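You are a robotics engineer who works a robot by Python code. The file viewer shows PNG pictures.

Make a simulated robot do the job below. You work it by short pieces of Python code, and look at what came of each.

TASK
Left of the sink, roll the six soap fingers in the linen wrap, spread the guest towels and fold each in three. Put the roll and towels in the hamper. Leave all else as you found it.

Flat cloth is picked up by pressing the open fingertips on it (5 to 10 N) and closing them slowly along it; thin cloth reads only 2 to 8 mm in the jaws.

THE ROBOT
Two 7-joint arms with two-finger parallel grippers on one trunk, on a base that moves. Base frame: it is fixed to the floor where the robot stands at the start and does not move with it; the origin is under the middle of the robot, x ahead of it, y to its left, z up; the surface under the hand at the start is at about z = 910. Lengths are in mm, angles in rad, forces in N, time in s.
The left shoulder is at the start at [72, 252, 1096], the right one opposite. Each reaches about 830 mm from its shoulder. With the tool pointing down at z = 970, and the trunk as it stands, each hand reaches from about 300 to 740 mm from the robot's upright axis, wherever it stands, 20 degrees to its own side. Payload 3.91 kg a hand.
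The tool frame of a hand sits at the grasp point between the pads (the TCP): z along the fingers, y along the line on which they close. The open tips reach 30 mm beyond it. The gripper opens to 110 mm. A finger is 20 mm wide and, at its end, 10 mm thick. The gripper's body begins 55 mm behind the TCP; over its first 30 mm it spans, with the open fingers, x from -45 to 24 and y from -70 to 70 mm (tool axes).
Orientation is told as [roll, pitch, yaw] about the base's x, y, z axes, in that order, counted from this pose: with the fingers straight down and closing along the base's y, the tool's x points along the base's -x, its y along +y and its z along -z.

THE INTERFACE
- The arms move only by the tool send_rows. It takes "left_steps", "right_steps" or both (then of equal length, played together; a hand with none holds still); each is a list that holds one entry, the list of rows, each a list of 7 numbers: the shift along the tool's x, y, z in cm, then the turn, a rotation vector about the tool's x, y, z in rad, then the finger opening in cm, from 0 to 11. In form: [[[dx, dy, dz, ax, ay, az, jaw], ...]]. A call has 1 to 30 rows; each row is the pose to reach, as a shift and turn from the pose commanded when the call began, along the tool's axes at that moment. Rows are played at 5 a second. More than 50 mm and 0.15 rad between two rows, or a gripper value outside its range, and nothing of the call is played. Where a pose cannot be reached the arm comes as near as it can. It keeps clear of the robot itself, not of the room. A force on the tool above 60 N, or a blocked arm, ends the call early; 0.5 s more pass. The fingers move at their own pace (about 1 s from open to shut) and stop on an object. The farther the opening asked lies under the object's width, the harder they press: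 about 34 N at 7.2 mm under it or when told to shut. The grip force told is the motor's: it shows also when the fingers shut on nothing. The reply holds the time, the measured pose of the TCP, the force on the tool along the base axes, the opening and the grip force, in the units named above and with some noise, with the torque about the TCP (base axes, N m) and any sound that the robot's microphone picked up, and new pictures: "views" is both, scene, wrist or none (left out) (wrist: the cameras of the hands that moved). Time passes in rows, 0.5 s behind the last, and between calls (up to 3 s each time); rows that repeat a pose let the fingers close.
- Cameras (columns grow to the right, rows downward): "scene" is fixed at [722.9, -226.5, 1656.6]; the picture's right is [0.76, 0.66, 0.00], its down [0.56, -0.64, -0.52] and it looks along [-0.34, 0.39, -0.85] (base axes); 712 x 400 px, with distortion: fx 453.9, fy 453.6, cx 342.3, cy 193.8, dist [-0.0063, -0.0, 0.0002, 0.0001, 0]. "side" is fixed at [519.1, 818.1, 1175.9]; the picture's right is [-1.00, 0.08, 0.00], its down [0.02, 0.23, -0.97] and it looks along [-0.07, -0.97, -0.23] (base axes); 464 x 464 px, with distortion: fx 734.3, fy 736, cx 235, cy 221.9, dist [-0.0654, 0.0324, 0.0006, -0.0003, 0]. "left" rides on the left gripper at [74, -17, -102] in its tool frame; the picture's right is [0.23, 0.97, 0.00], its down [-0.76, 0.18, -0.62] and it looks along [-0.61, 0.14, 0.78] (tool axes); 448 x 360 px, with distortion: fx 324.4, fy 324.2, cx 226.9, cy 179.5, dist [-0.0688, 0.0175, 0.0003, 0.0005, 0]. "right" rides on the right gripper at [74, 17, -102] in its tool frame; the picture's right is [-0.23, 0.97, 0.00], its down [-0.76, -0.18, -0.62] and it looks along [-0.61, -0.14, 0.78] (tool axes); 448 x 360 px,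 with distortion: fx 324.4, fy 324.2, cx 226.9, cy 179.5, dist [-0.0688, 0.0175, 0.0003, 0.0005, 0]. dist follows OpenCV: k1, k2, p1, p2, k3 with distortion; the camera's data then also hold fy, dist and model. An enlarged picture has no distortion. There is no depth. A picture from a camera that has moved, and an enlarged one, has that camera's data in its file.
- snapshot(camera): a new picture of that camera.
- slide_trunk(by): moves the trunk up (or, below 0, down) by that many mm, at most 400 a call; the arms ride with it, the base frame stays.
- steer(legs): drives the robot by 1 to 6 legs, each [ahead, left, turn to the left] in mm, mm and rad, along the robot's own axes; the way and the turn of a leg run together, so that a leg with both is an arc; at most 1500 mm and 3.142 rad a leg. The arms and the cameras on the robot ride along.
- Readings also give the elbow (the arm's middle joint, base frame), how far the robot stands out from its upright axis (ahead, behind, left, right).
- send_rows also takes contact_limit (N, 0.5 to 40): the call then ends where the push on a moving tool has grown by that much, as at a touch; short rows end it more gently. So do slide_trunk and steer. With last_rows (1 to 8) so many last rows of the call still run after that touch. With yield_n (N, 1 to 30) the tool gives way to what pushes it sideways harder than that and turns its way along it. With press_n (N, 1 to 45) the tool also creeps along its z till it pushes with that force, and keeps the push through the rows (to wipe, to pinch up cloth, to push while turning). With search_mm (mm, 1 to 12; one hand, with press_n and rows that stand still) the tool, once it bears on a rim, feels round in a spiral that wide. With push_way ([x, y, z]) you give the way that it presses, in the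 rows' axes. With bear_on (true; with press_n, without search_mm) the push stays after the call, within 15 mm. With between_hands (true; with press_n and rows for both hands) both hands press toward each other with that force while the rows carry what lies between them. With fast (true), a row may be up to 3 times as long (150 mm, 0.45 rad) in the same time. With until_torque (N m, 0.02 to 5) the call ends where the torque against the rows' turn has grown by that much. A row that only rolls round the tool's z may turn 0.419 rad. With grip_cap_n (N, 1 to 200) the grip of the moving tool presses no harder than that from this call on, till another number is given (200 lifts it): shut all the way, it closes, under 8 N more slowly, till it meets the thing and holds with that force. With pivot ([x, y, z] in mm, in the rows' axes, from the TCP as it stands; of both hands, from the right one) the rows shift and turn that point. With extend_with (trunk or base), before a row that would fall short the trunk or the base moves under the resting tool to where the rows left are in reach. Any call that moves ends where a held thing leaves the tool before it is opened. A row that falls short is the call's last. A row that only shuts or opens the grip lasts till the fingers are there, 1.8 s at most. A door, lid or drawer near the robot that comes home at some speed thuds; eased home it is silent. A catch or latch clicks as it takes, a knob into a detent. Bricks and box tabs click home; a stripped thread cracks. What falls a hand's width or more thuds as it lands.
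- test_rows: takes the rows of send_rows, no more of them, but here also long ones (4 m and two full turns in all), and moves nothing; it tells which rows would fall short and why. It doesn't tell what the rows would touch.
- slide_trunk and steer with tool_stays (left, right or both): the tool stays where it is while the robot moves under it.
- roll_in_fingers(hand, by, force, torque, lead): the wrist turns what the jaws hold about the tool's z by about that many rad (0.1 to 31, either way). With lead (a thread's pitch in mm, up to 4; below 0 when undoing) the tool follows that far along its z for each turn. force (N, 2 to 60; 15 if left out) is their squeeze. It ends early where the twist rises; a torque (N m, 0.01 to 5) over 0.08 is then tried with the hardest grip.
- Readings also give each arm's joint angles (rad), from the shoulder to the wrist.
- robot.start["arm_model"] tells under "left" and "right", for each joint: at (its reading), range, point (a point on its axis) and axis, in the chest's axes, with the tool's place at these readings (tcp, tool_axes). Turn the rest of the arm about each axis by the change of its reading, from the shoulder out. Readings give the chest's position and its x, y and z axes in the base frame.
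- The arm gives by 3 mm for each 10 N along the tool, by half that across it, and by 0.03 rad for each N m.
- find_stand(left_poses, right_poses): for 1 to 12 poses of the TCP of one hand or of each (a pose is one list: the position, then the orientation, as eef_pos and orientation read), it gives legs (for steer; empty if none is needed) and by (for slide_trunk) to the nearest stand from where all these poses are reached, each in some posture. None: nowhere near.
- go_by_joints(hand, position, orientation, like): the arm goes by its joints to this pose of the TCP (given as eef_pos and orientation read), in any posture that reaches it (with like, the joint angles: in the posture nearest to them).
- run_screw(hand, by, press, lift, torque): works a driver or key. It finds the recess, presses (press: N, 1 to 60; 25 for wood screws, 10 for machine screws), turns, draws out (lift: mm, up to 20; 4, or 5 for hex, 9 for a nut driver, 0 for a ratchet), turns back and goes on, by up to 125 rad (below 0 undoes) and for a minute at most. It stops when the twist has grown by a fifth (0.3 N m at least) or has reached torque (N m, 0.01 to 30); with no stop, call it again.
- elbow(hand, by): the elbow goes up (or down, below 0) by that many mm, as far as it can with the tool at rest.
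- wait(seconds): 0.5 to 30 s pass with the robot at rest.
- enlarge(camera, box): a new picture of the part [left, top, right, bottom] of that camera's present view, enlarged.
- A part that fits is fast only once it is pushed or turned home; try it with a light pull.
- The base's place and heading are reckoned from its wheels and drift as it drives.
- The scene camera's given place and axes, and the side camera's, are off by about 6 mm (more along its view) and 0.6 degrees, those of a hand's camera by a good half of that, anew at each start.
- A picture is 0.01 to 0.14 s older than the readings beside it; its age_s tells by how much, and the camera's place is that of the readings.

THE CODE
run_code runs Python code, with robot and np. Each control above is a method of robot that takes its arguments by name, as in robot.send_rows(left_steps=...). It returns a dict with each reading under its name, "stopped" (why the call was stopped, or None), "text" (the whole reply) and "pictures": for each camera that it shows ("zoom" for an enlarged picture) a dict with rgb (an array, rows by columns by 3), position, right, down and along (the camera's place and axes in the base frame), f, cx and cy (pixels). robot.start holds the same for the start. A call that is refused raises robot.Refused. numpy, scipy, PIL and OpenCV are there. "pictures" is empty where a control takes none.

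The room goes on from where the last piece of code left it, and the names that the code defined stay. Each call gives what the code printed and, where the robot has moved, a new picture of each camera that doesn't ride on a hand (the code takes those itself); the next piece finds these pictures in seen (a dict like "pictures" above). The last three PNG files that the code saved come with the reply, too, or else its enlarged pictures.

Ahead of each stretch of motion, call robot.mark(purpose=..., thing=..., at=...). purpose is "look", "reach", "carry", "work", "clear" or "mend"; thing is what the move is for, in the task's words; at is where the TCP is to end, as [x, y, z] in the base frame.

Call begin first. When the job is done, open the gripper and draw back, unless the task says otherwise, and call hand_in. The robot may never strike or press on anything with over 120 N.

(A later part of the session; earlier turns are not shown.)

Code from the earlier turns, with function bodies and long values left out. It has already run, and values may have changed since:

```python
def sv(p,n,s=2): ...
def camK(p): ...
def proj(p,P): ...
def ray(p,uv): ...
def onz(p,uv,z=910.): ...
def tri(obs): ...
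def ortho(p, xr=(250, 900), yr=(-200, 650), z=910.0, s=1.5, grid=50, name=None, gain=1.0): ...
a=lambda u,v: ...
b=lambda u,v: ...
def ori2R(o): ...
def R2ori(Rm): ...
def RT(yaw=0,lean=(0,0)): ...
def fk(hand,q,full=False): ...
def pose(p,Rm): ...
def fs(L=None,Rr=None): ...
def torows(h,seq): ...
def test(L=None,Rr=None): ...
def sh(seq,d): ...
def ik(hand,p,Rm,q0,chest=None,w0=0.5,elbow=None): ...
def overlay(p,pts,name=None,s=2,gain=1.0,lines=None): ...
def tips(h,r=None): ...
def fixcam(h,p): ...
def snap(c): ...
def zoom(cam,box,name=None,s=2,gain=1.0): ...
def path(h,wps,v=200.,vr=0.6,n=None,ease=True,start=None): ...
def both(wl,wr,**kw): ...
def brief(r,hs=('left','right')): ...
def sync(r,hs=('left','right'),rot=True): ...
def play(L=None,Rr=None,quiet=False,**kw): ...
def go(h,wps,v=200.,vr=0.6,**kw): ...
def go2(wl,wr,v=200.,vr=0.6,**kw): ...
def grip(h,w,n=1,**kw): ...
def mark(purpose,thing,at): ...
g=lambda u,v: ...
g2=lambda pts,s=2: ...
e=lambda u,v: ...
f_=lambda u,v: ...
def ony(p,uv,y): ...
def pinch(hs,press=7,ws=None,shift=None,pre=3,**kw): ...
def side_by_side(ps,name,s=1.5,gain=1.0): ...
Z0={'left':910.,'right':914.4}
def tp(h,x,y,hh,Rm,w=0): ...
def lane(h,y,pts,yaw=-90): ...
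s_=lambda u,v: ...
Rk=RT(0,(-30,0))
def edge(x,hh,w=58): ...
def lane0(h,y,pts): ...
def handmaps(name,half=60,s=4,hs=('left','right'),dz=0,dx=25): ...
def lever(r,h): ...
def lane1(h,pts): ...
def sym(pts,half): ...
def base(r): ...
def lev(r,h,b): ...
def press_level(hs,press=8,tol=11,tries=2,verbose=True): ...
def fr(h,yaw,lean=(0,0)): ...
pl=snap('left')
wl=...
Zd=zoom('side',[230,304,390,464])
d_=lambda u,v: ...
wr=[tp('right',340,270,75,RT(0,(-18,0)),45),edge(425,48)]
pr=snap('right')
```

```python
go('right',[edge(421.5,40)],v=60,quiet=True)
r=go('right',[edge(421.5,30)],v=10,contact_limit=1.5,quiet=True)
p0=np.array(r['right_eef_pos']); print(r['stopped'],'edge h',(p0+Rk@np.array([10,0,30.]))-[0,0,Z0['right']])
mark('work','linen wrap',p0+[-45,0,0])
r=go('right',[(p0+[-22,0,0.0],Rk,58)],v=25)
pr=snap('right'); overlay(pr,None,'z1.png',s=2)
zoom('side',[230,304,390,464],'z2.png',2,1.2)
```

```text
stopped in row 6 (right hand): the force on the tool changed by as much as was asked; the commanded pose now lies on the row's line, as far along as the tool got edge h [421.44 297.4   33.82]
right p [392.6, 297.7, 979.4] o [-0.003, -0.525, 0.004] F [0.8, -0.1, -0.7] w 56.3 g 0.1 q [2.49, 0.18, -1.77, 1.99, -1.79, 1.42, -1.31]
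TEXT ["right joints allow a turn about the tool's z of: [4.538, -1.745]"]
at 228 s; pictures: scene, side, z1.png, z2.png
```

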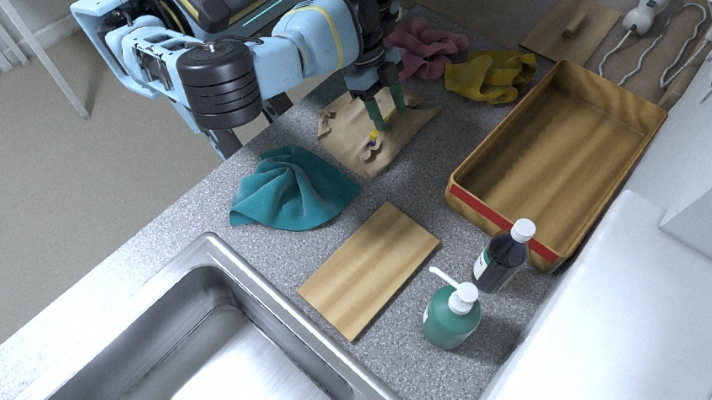

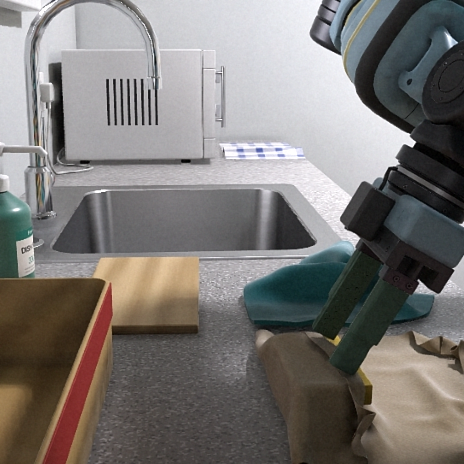

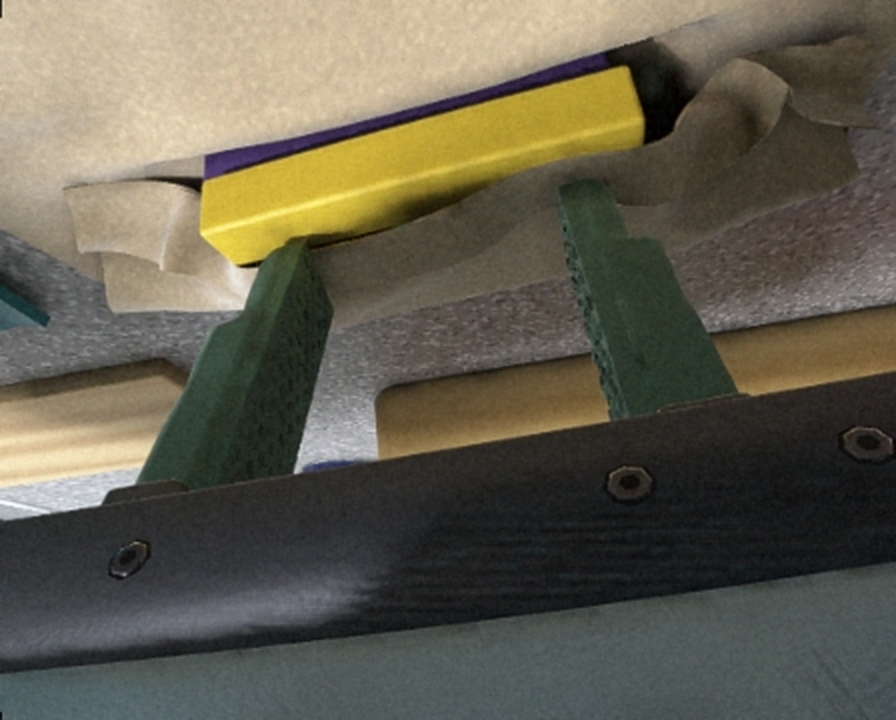

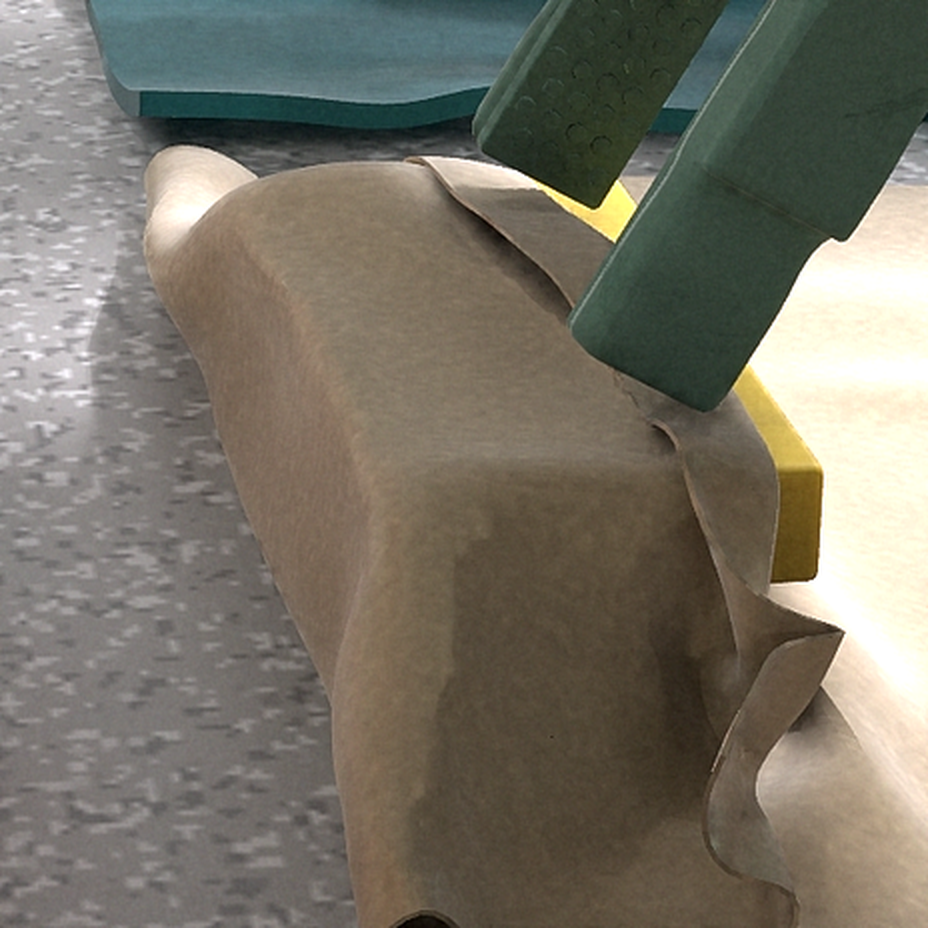

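```python
mark('reach','linen wrap',(285,316,950))
wr=[(p0+[-24,0,14],Rk,58),tp('right',340,260,70,fr('right',0,(-15,0)),35),tp('right',280,239,32,fr('right',0),26)]
wl=[tp('left',285,393,36,fr('left',0),26)]
r=go2(wl,wr,v=120)
hp2=handmaps('o0.png',s=6,half=50,dx=10,dz=8)
Zs=zoom('scene',[295,60,425,160],'z3.png',2,1.3)
side_by_side([hp2['left'],hp2['right']],'z1.png',s=1.7)
```

```text
left p [285.0, 392.4, 976.3] o [0.019, -0.002, -0.005] F [0.1, -0.3, -0.5] w 27.7 g 0.0 q [2.4, 0.6, -1.62, 2.28, 1.84, -1.52, 1.66]
right p [278.9, 238.8, 976.2] o [-0.005, -0.002, 0.004] F [0.5, 0.3, -0.5] w 25.9 g 0.0 q [2.41, 0.38, -1.62, 2.17, -1.29, 1.47, -1.38]
TEXT ["left joints allow a turn about the tool's z of: [4.712, -1.571]", "right joints allow a turn about the tool's z of: [4.538, -1.571]"]
at 230 s; pictures: scene, side, o0.png, z3.png, z1.png
```

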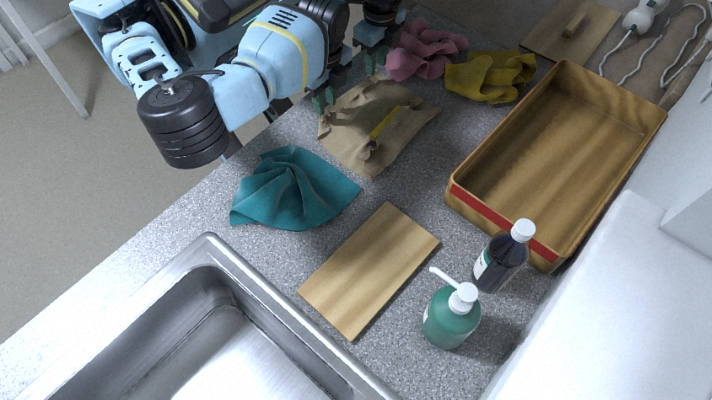

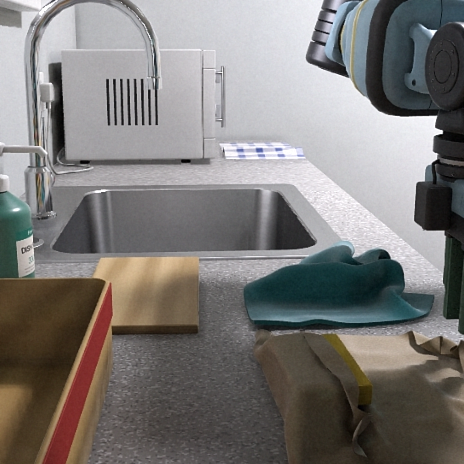

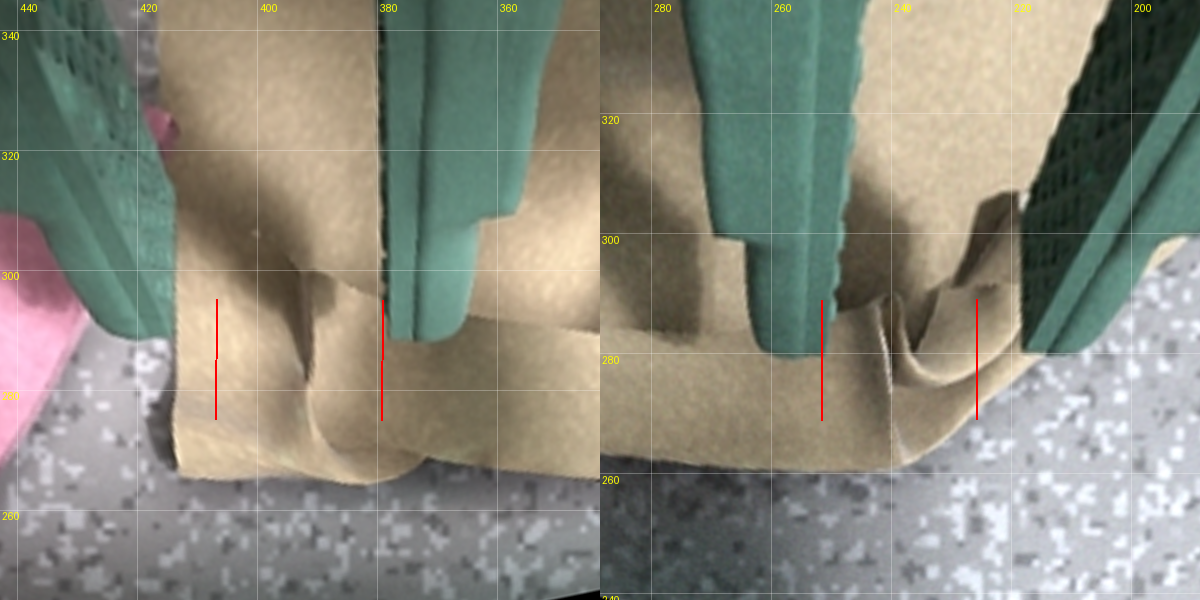

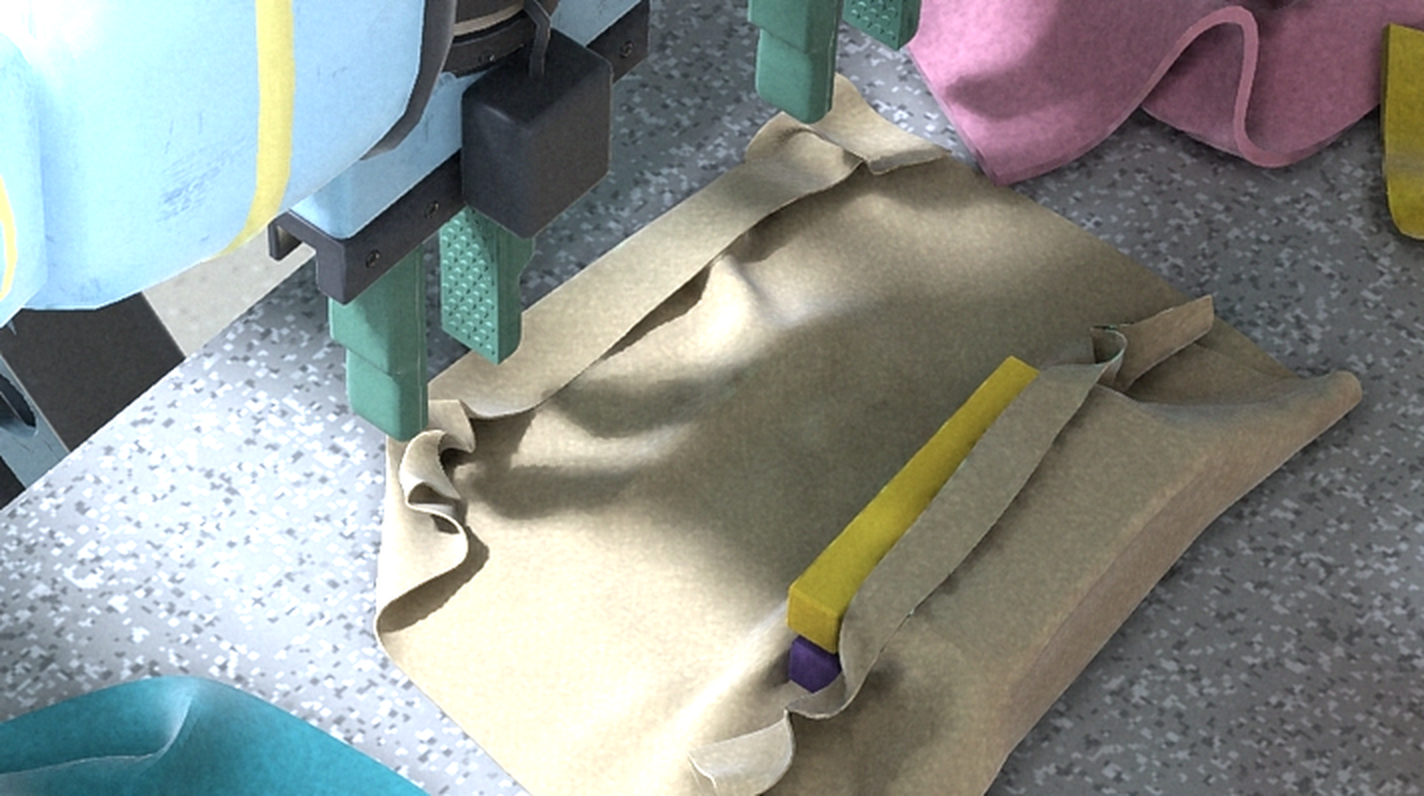

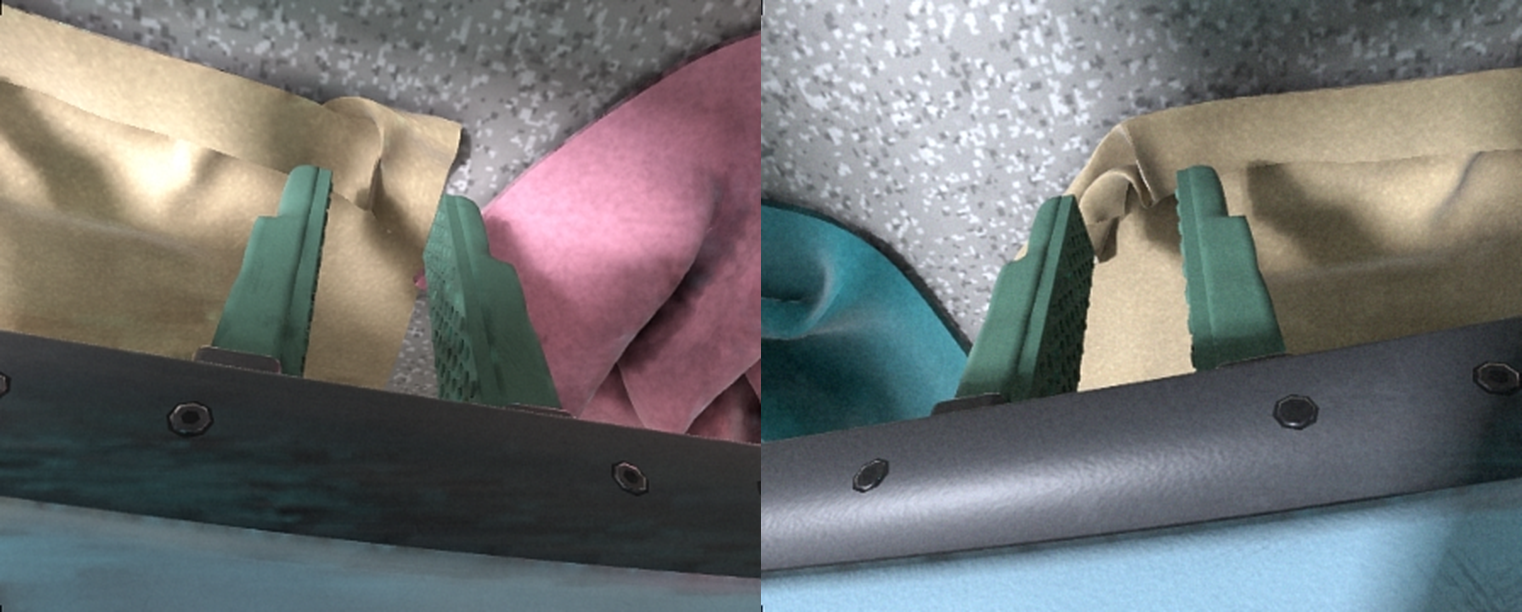

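```python
Ra=fr('left',0); Rb=fr('right',0)
go2([tp('left',293,392,12,Ra,24),tp('left',293,392,0.8,Ra,24)],[tp('right',283,238,14,Rb,24),tp('right',283,238,2.0,Rb,24)],v=60,quiet=True)
mark('work','linen wrap',(288,315,944))
L_=[tp('left',293,392-3*i/4,0.8,Ra,24*(1-i/4)) for i in range(1,5)]; R_=[tp('right',283,238+3*i/4,2.0,Rb,24*(1-i/4)) for i in range(1,5)]
r=play(L_+[L_[-1]]*2,R_+[R_[-1]]*2,grip_cap_n=15)
pl=snap('left'); pr=snap('right'); side_by_side([pl,pr],'z1.png',s=1.7)
```

```text
left p [293.0, 387.2, 941.4] o [0.01, -0.002, -0.007] F [-0.2, -3.4, 0.0] w 2.3 g 15.9 q [2.32, 0.59, -1.67, 2.27, 1.73, -1.48, 1.66]
right p [282.7, 241.3, 946.7] o [-0.002, -0.002, 0.0] F [1.0, 3.5, -0.4] w 2.4 g 14.2 q [2.37, 0.37, -1.68, 2.17, -1.37, 1.42, -1.37]
TEXT ["left joints allow a turn about the tool's z of: [4.712, -1.571]", "right joints allow a turn about the tool's z of: [4.538, -1.571]"]
at 239 s; pictures: scene, side, z1.png
```

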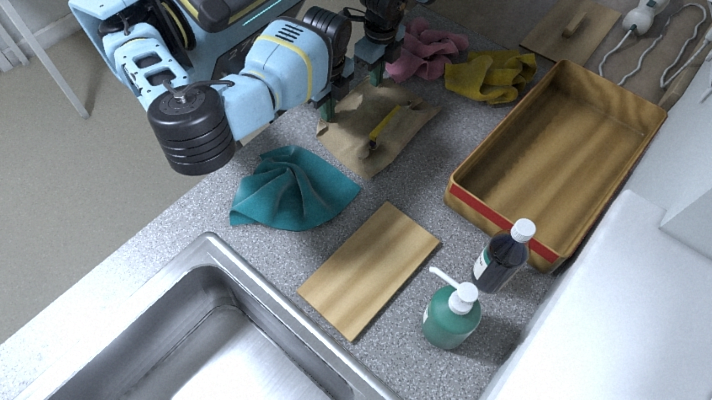

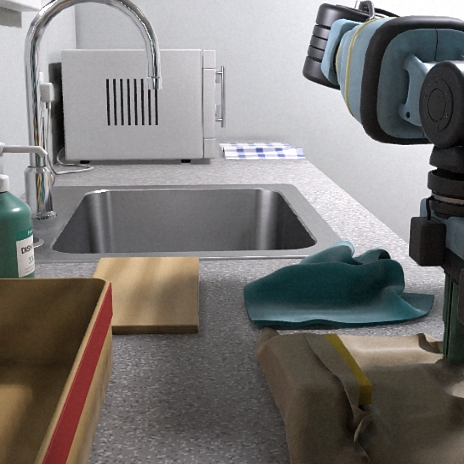

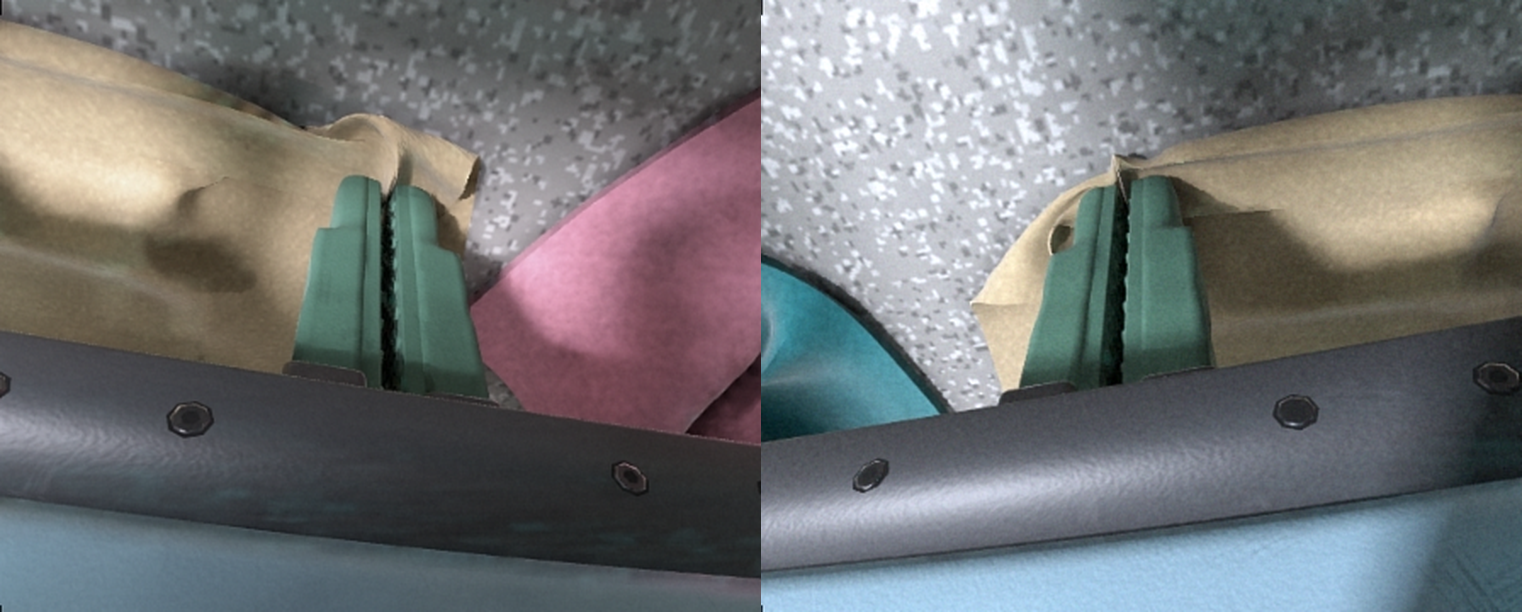

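```python
def sym2(pts,half,dxl=0): return [tp('left',x+dxl,y+half,hh,fr('left',0,(ln,0)),w) for x,y,hh,ln,w in pts],[tp('right',x-dxl,y-half,hh,fr('right',0,(ln,0)),w) for x,y,hh,ln,w in pts]
pts=[(290,314,35,0,0),(310,313,90,0,0),(360,310,128,0,0),(420,307,128,0,0),(475,305,90,0,0),(505,304,45,0,0)]
wl,wr=sym2(pts,71,3)
mark('work','linen wrap',(505,304,987))
r=go2(wl,wr,v=100)
pl=snap('left'); pr=snap('right'); side_by_side([pl,pr],'z1.png',s=1.7)
zoom('side',[150,254,420,464],'z2.png',2,1.0)
zoom('scene',[320,80,480,200],'z3.png',2,1.1)
```

```text
left p [507.3, 373.0, 986.0] o [0.019, 0.0, -0.007] F [0.2, -0.2, -0.3] w 2.3 g 16.3 q [2.3, 0.34, -1.64, 1.36, 1.74, -1.63, 1.02]
right p [501.6, 233.4, 989.5] o [-0.007, 0.002, 0.0] F [0.5, 0.1, -0.6] w 2.4 g 14.5 q [2.32, 0.24, -1.66, 1.31, -1.36, 1.6, -2.08]
TEXT ["left joints allow a turn about the tool's z of: [4.014, -2.269]", "right joints allow a turn about the tool's z of: [5.411, -0.873]"]
at 243 s; pictures: scene, side, z1.png, z2.png, z3.png
```

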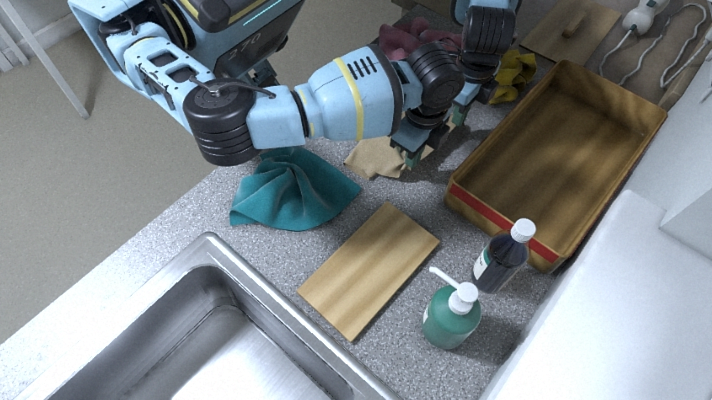

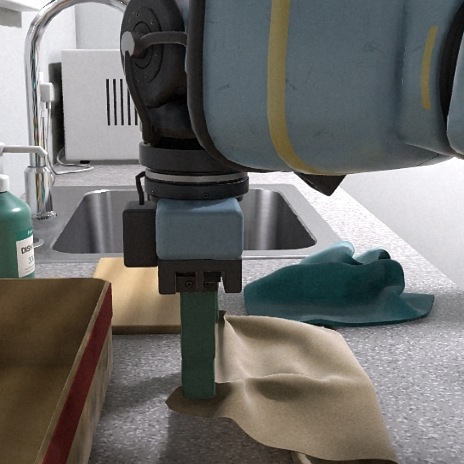

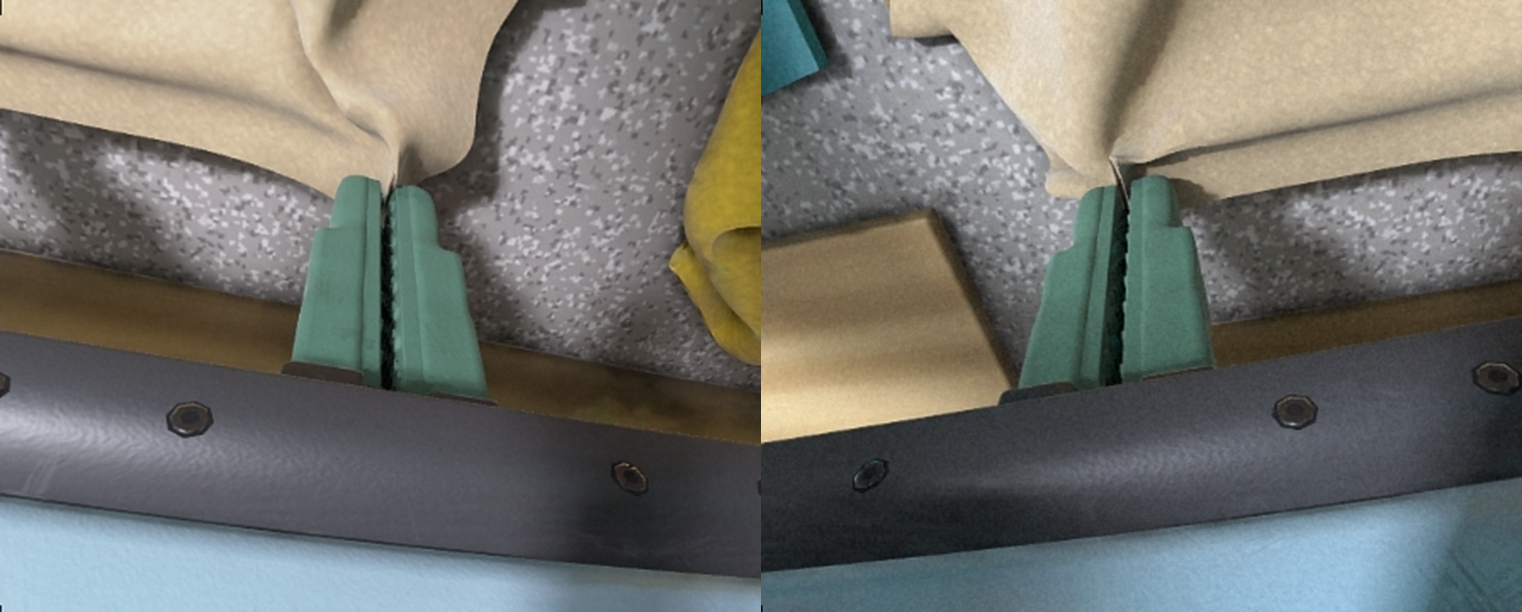

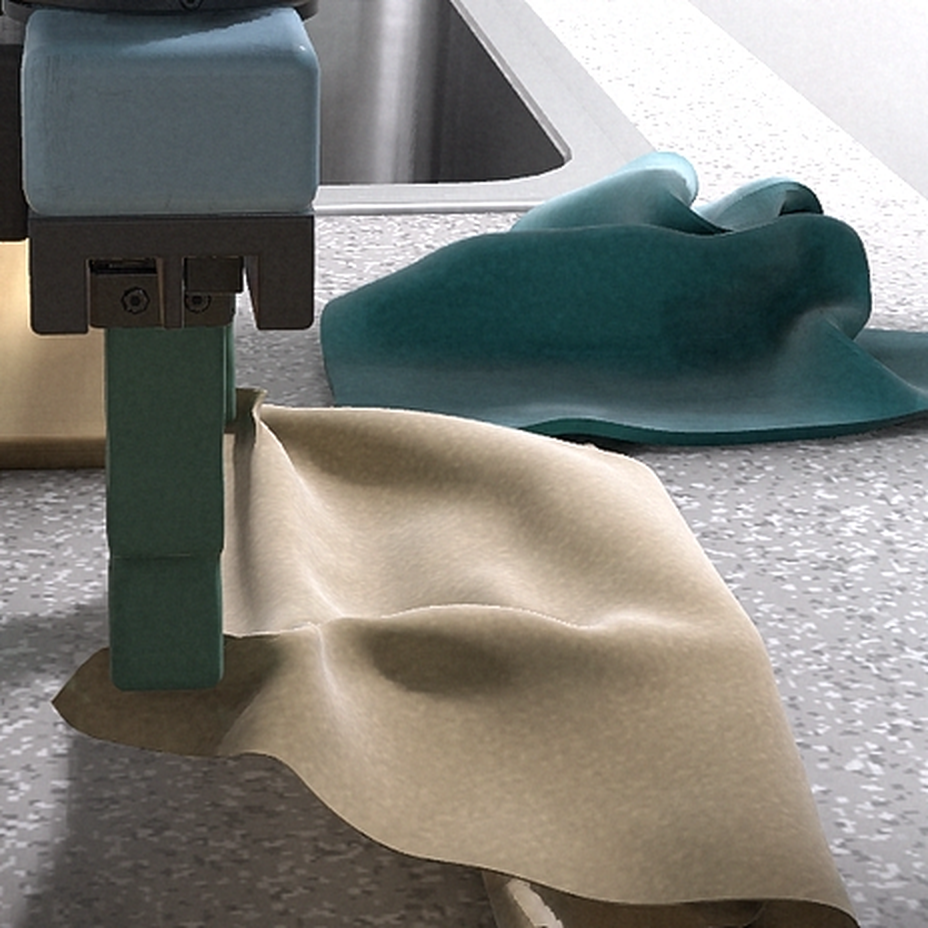

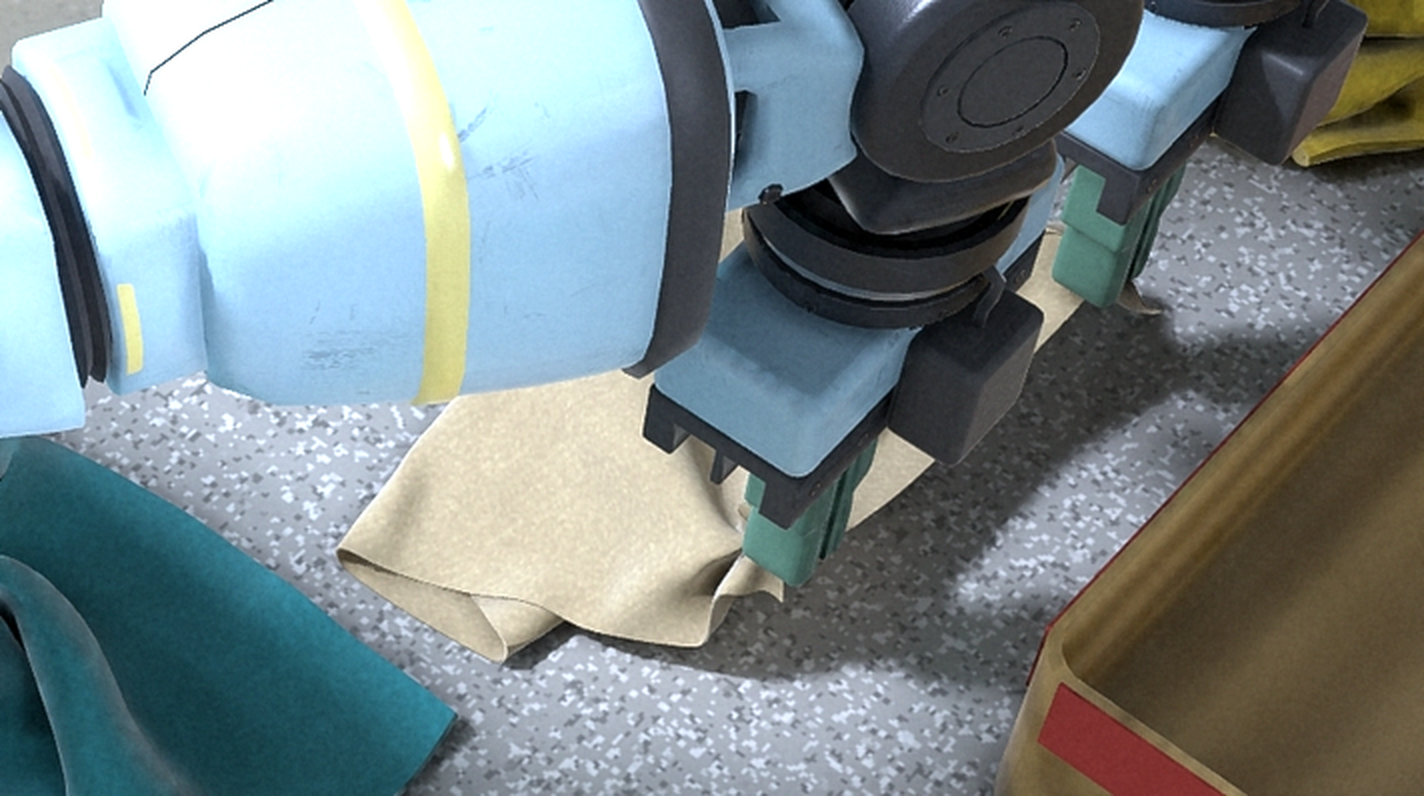

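```python
print(ony(seen['side'],[(365,375),(372,400),(380,430)],300))
wl,wr=sym2([(517,304,22,0,0)],71,3)
r=go2(wl,wr,v=35)
zoom('side',[150,254,420,464],'z2.png',2,1.0)
```

```text
[[378.3  300.   929.99]
 [371.69 300.   908.4 ]
 [363.87 300.   881.87]]
left p [519.9, 372.4, 963.0] o [0.021, 0.0, -0.007] F [0.1, 0.2, -0.5] w 2.3 g 15.9 q [2.28, 0.32, -1.67, 1.31, 1.74, -1.59, 0.98]
right p [513.7, 233.2, 966.3] o [-0.007, 0.002, 0.0] F [0.1, 0.3, -0.5] w 2.4 g 14.1 q [2.28, 0.22, -1.67, 1.26, -1.38, 1.58, -2.11]
TEXT ["left joints allow a turn about the tool's z of: [3.84, -2.094]", "right joints allow a turn about the tool's z of: [5.236, -0.873]"]
at 244 s; pictures: scene, side, z2.png
```

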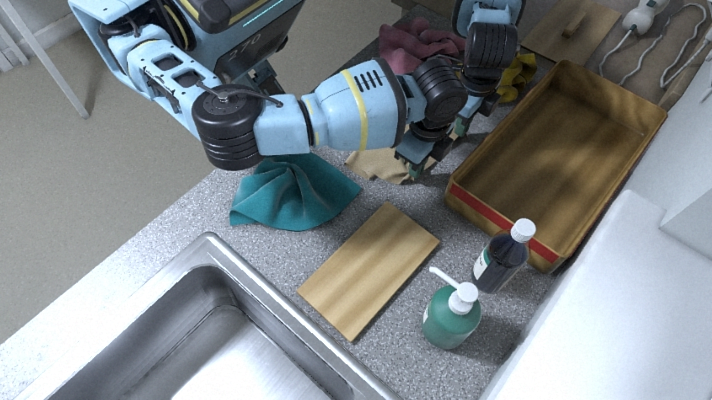

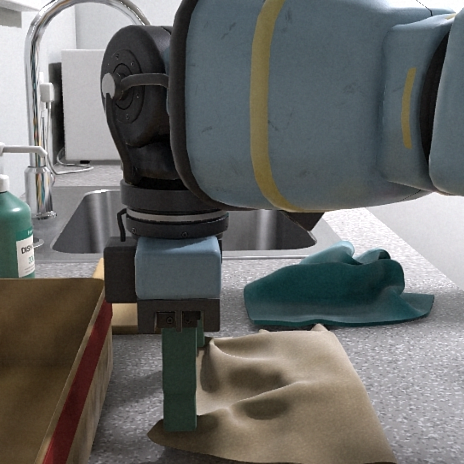

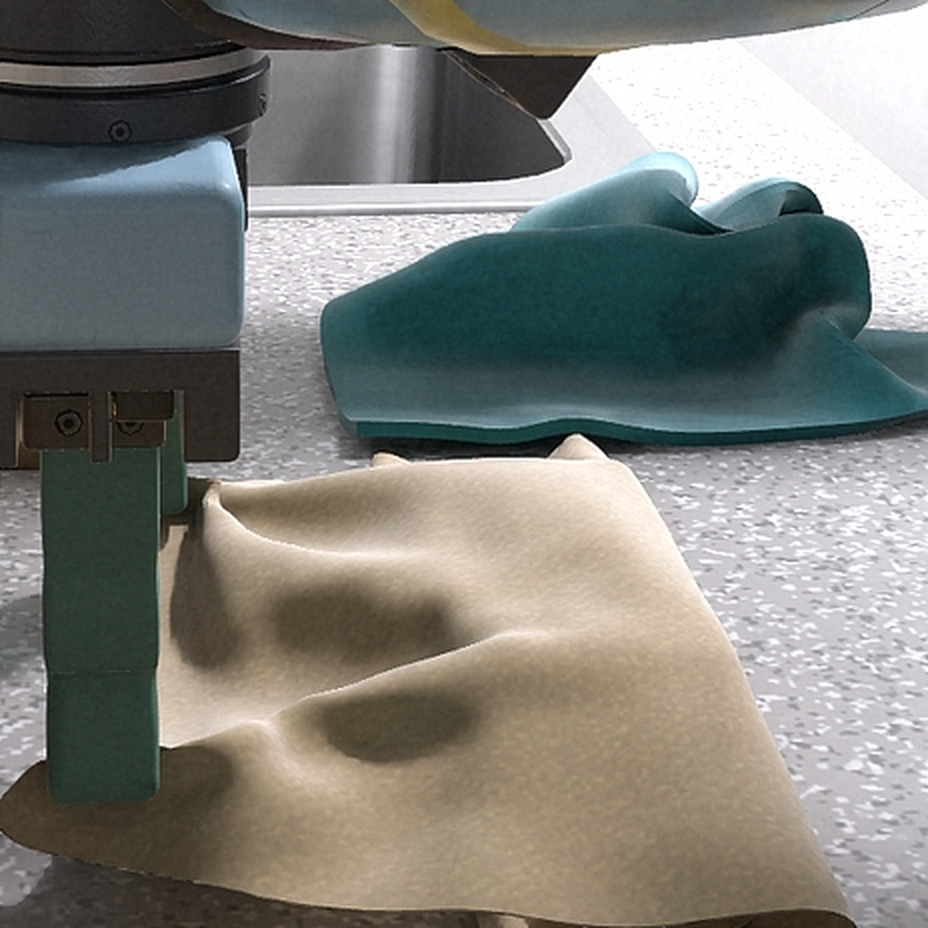

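```python
wl,wr=sym2([(514,304,7,0,0)],71,3); go2(wl,wr,v=40,quiet=True)
wl,wr=sym2([(514,304,7,0,12),(514,304,9,0,22)],74,3); play(wl,wr,quiet=True)
mark('reach','roll of soap fingers in the linen wrap',(416,297,947))
Rq=fr('right',-88)
r=go2([tp('left',518,384,45,Ra,26),tp('left',470,480,160,Ra,30),tp('left',400,510,240,Ra,30)],[tp('right',511,226,45,Rb,26),tp('right',455,262,75,fr('right',-50),55),tp('right',416,297,55,Rq,84)],v=150,vr=0.7)
pr=snap('right'); overlay(pr,None,'z1.png',s=2)
zoom('side',[150,284,420,464],'z2.png',2,1.0)
print(onz(pr,g2([(345,180),(385,300),(415,400)]),940))
```

```text
left p [399.9, 508.8, 1180.3] o [0.019, -0.003, -0.004] F [0.0, -0.1, -0.4] w 30.2 g 0.0 q [2.65, 0.72, -1.49, 1.64, 2.03, -1.98, 1.02]
right p [415.7, 298.0, 999.1] o [0.0, -0.009, -1.539] F [0.6, 0.1, -0.6] w 84.7 g 0.1 q [2.47, 0.15, -1.75, 1.55, -1.2, 1.47, -0.26]
TEXT ["left joints allow a turn about the tool's z of: [4.014, -2.094]", "right joints allow a turn about the tool's z of: [3.665, -2.793]"]
[[391.17 308.65 940.  ]
 [391.61 270.02 940.  ]
 [390.92 229.06 940.  ]]
at 249 s; pictures: scene, side, z1.png, z2.png
```

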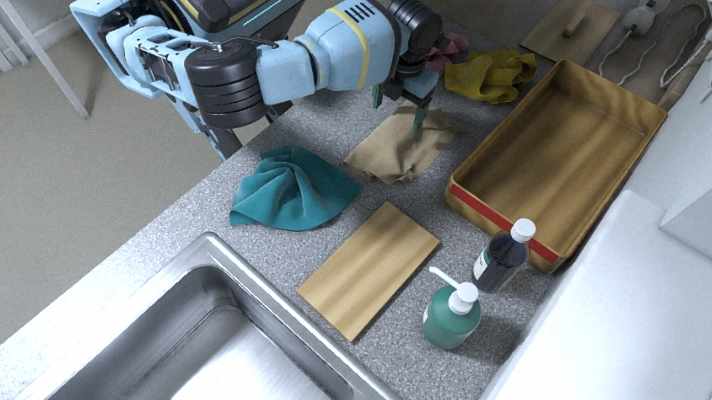

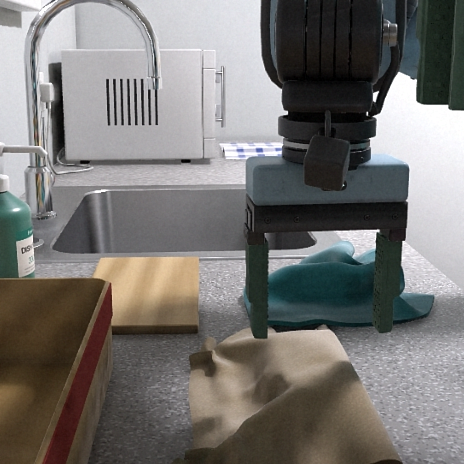

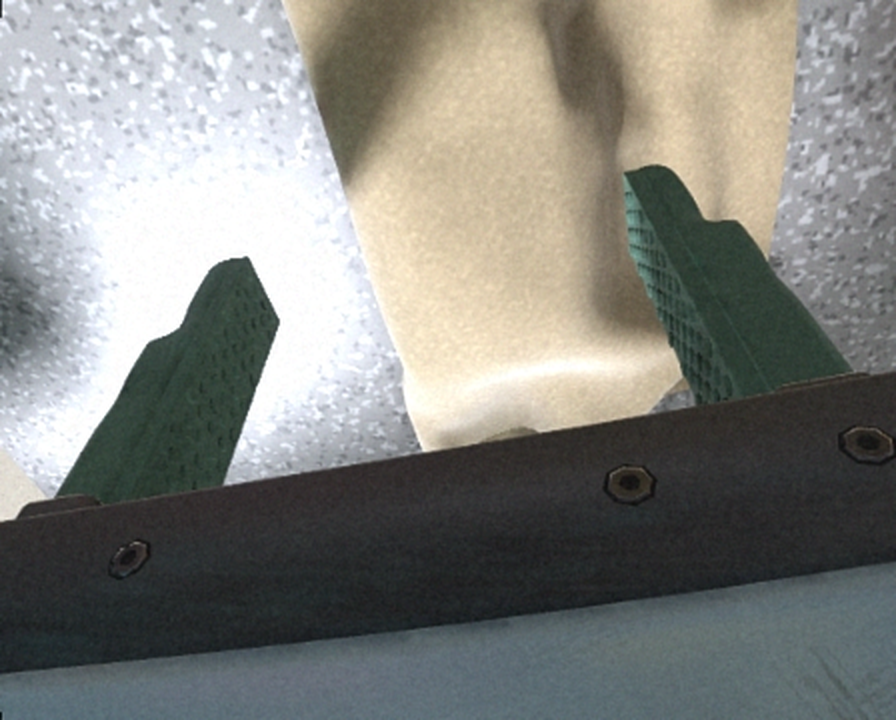

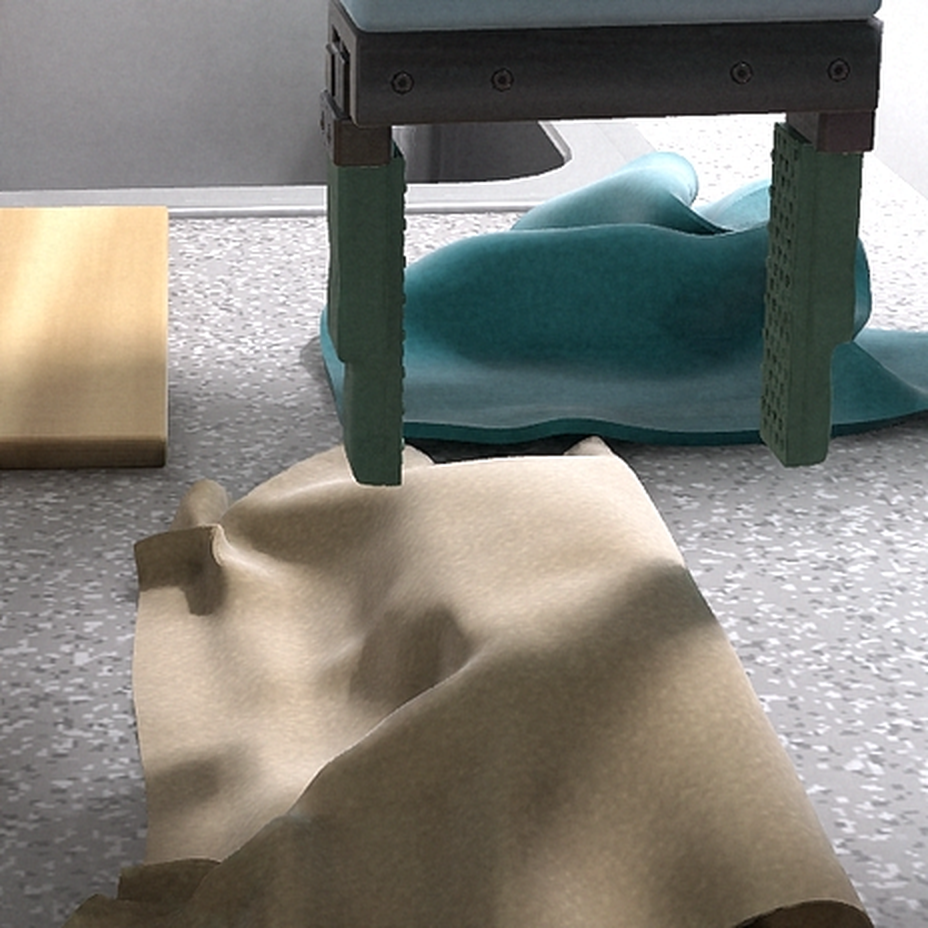

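```python
go('right',[tp('right',415,297,24,Rq,78)],v=80,quiet=True)
r=go('right',[tp('right',415,297,2,Rq,78)],v=25,contact_limit=4)
if r['right_eef_pos'][2]<951:
    mark('work','roll of soap fingers in the linen wrap',(415,297,947))
    r=play(Rr=[tp('right',415,297,2.5,Rq,w) for w in (68,60,53,0)],grip_cap_n=25)
pr=snap('right'); overlay(pr,None,'z1.png',s=2)
zoom('side',[170,284,440,464],'z2.png',2,1.0)
zoom('scene',[320,80,480,200],'z3.png',2,1.1)
```

```text
right p [414.3, 298.0, 946.4] o [0.002, -0.009, -1.534] F [0.6, 0.1, -0.1] w 79.8 g 0.1 q [2.39, 0.15, -1.81, 1.59, -1.28, 1.4, -0.24]
TEXT ["right joints allow a turn about the tool's z of: [3.665, -2.793]"]
right p [414.4, 297.8, 946.7] o [0.0, -0.007, -1.534] F [0.5, 0.0, 0.2] w 49.9 g 20.5 q [2.39, 0.16, -1.8, 1.59, -1.28, 1.4, -0.24]
TEXT ["right joints allow a turn about the tool's z of: [3.665, -2.793]"]
at 254 s; pictures: scene, side, z1.png, z2.png, z3.png
```

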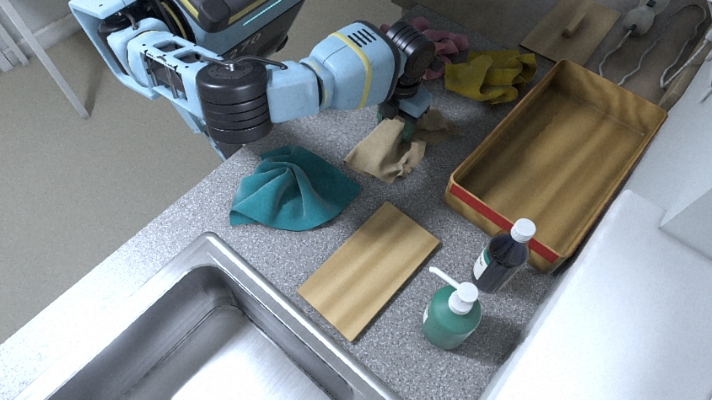

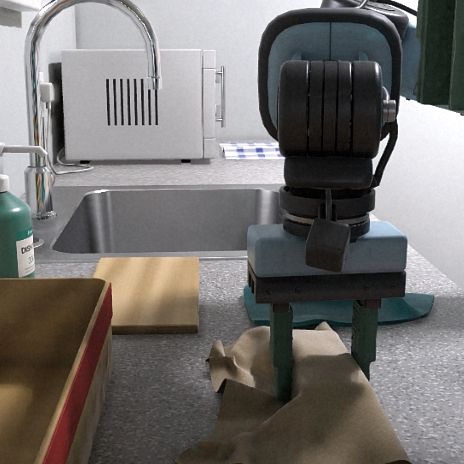

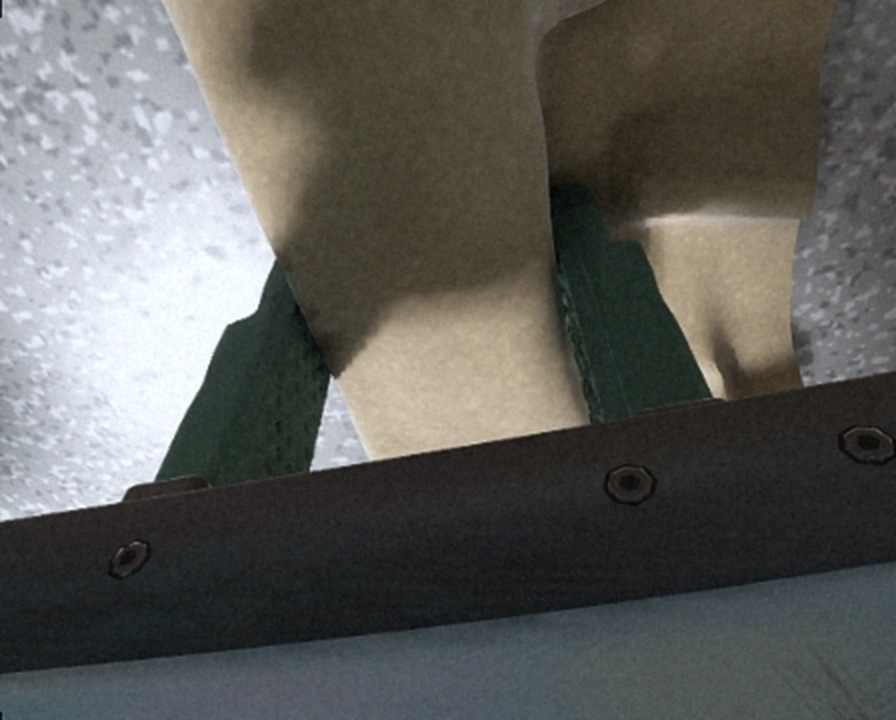

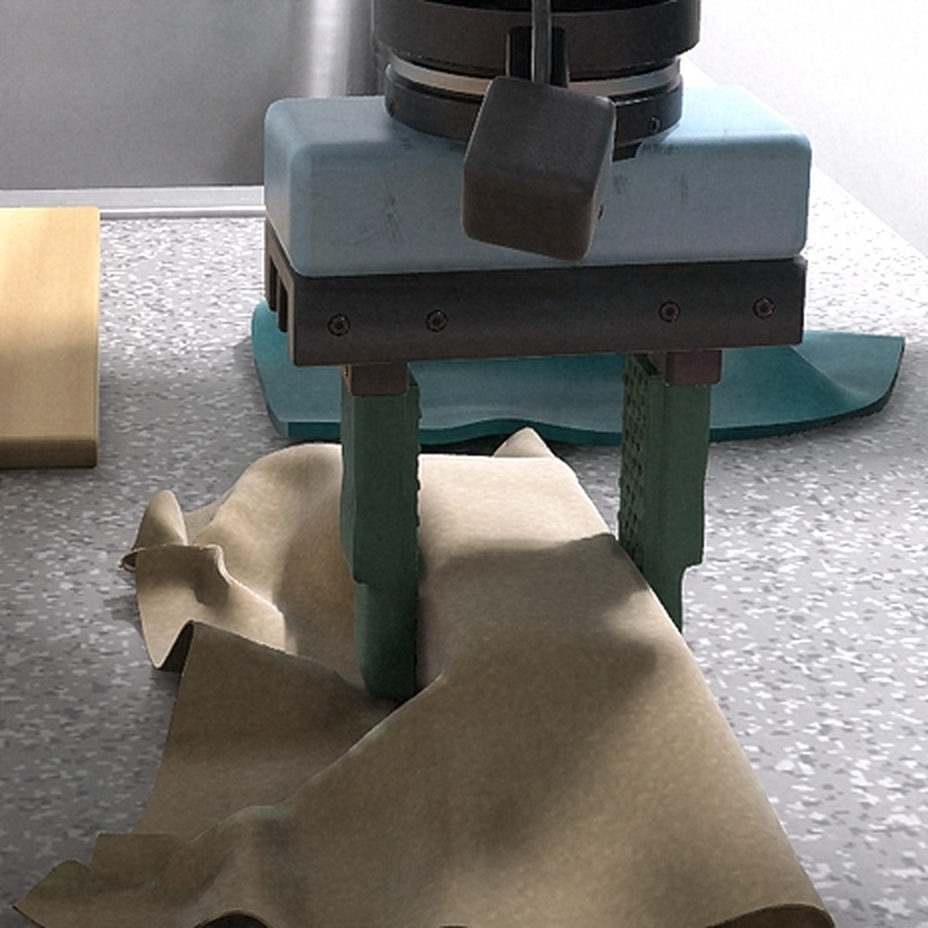

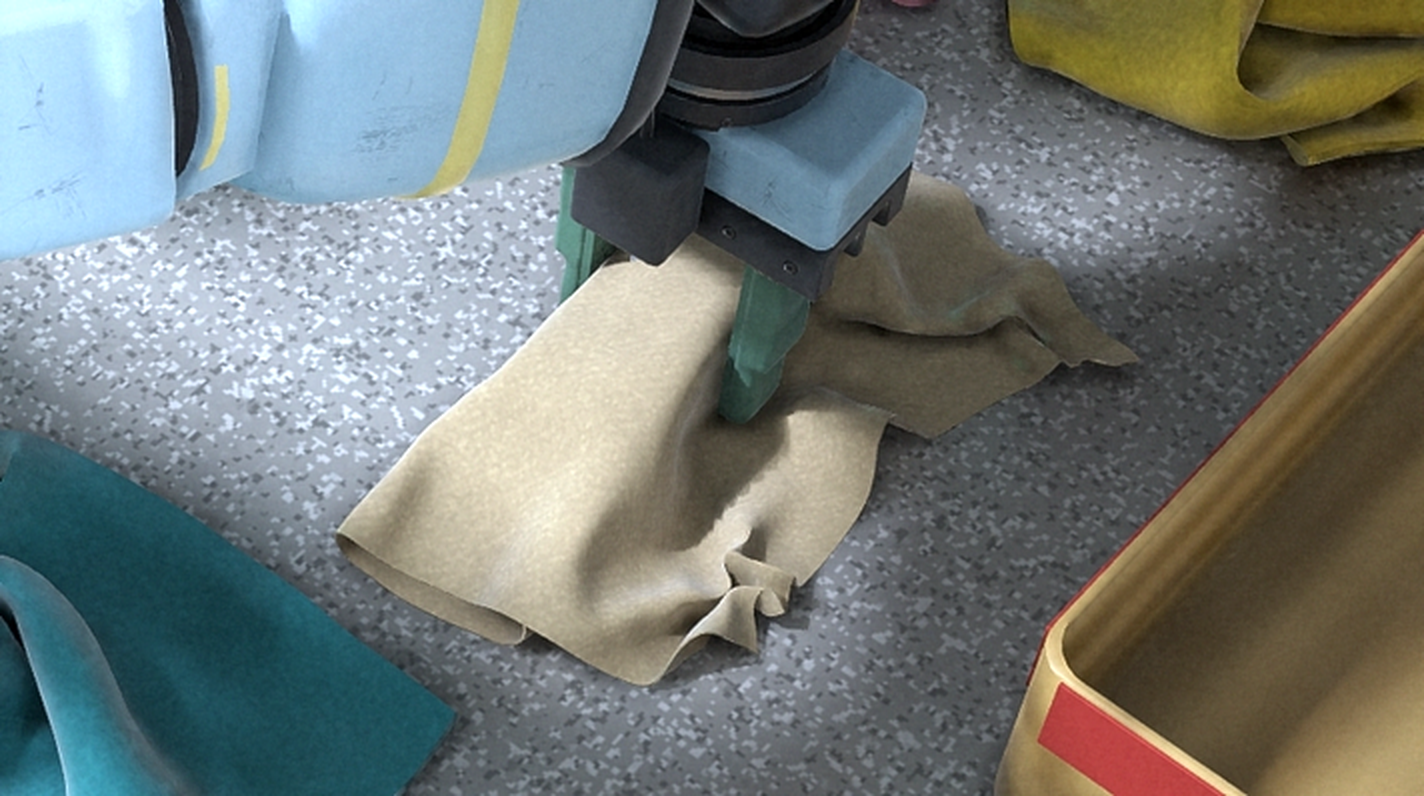

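```python
r=go('right',[tp('right',410,297,30,Rq,0),tp('right',400,297,68,Rq,0)],v=70)
pr=snap('right'); overlay(pr,None,'z1.png',s=2)
zoom('side',[200,244,440,464],'z2.png',2,1.0)
zoom('scene',[320,70,480,190],'z3.png',2,1.1)
```

```text
right p [399.9, 297.4, 1012.5] o [0.003, -0.005, -1.532] F [0.8, 0.0, -2.1] w 47.6 g 18.6 q [2.5, 0.17, -1.73, 1.6, -1.18, 1.48, -0.23]
TEXT ["right joints allow a turn about the tool's z of: [3.491, -2.793]"]
at 257 s; pictures: scene, side, z1.png, z2.png, z3.png
```

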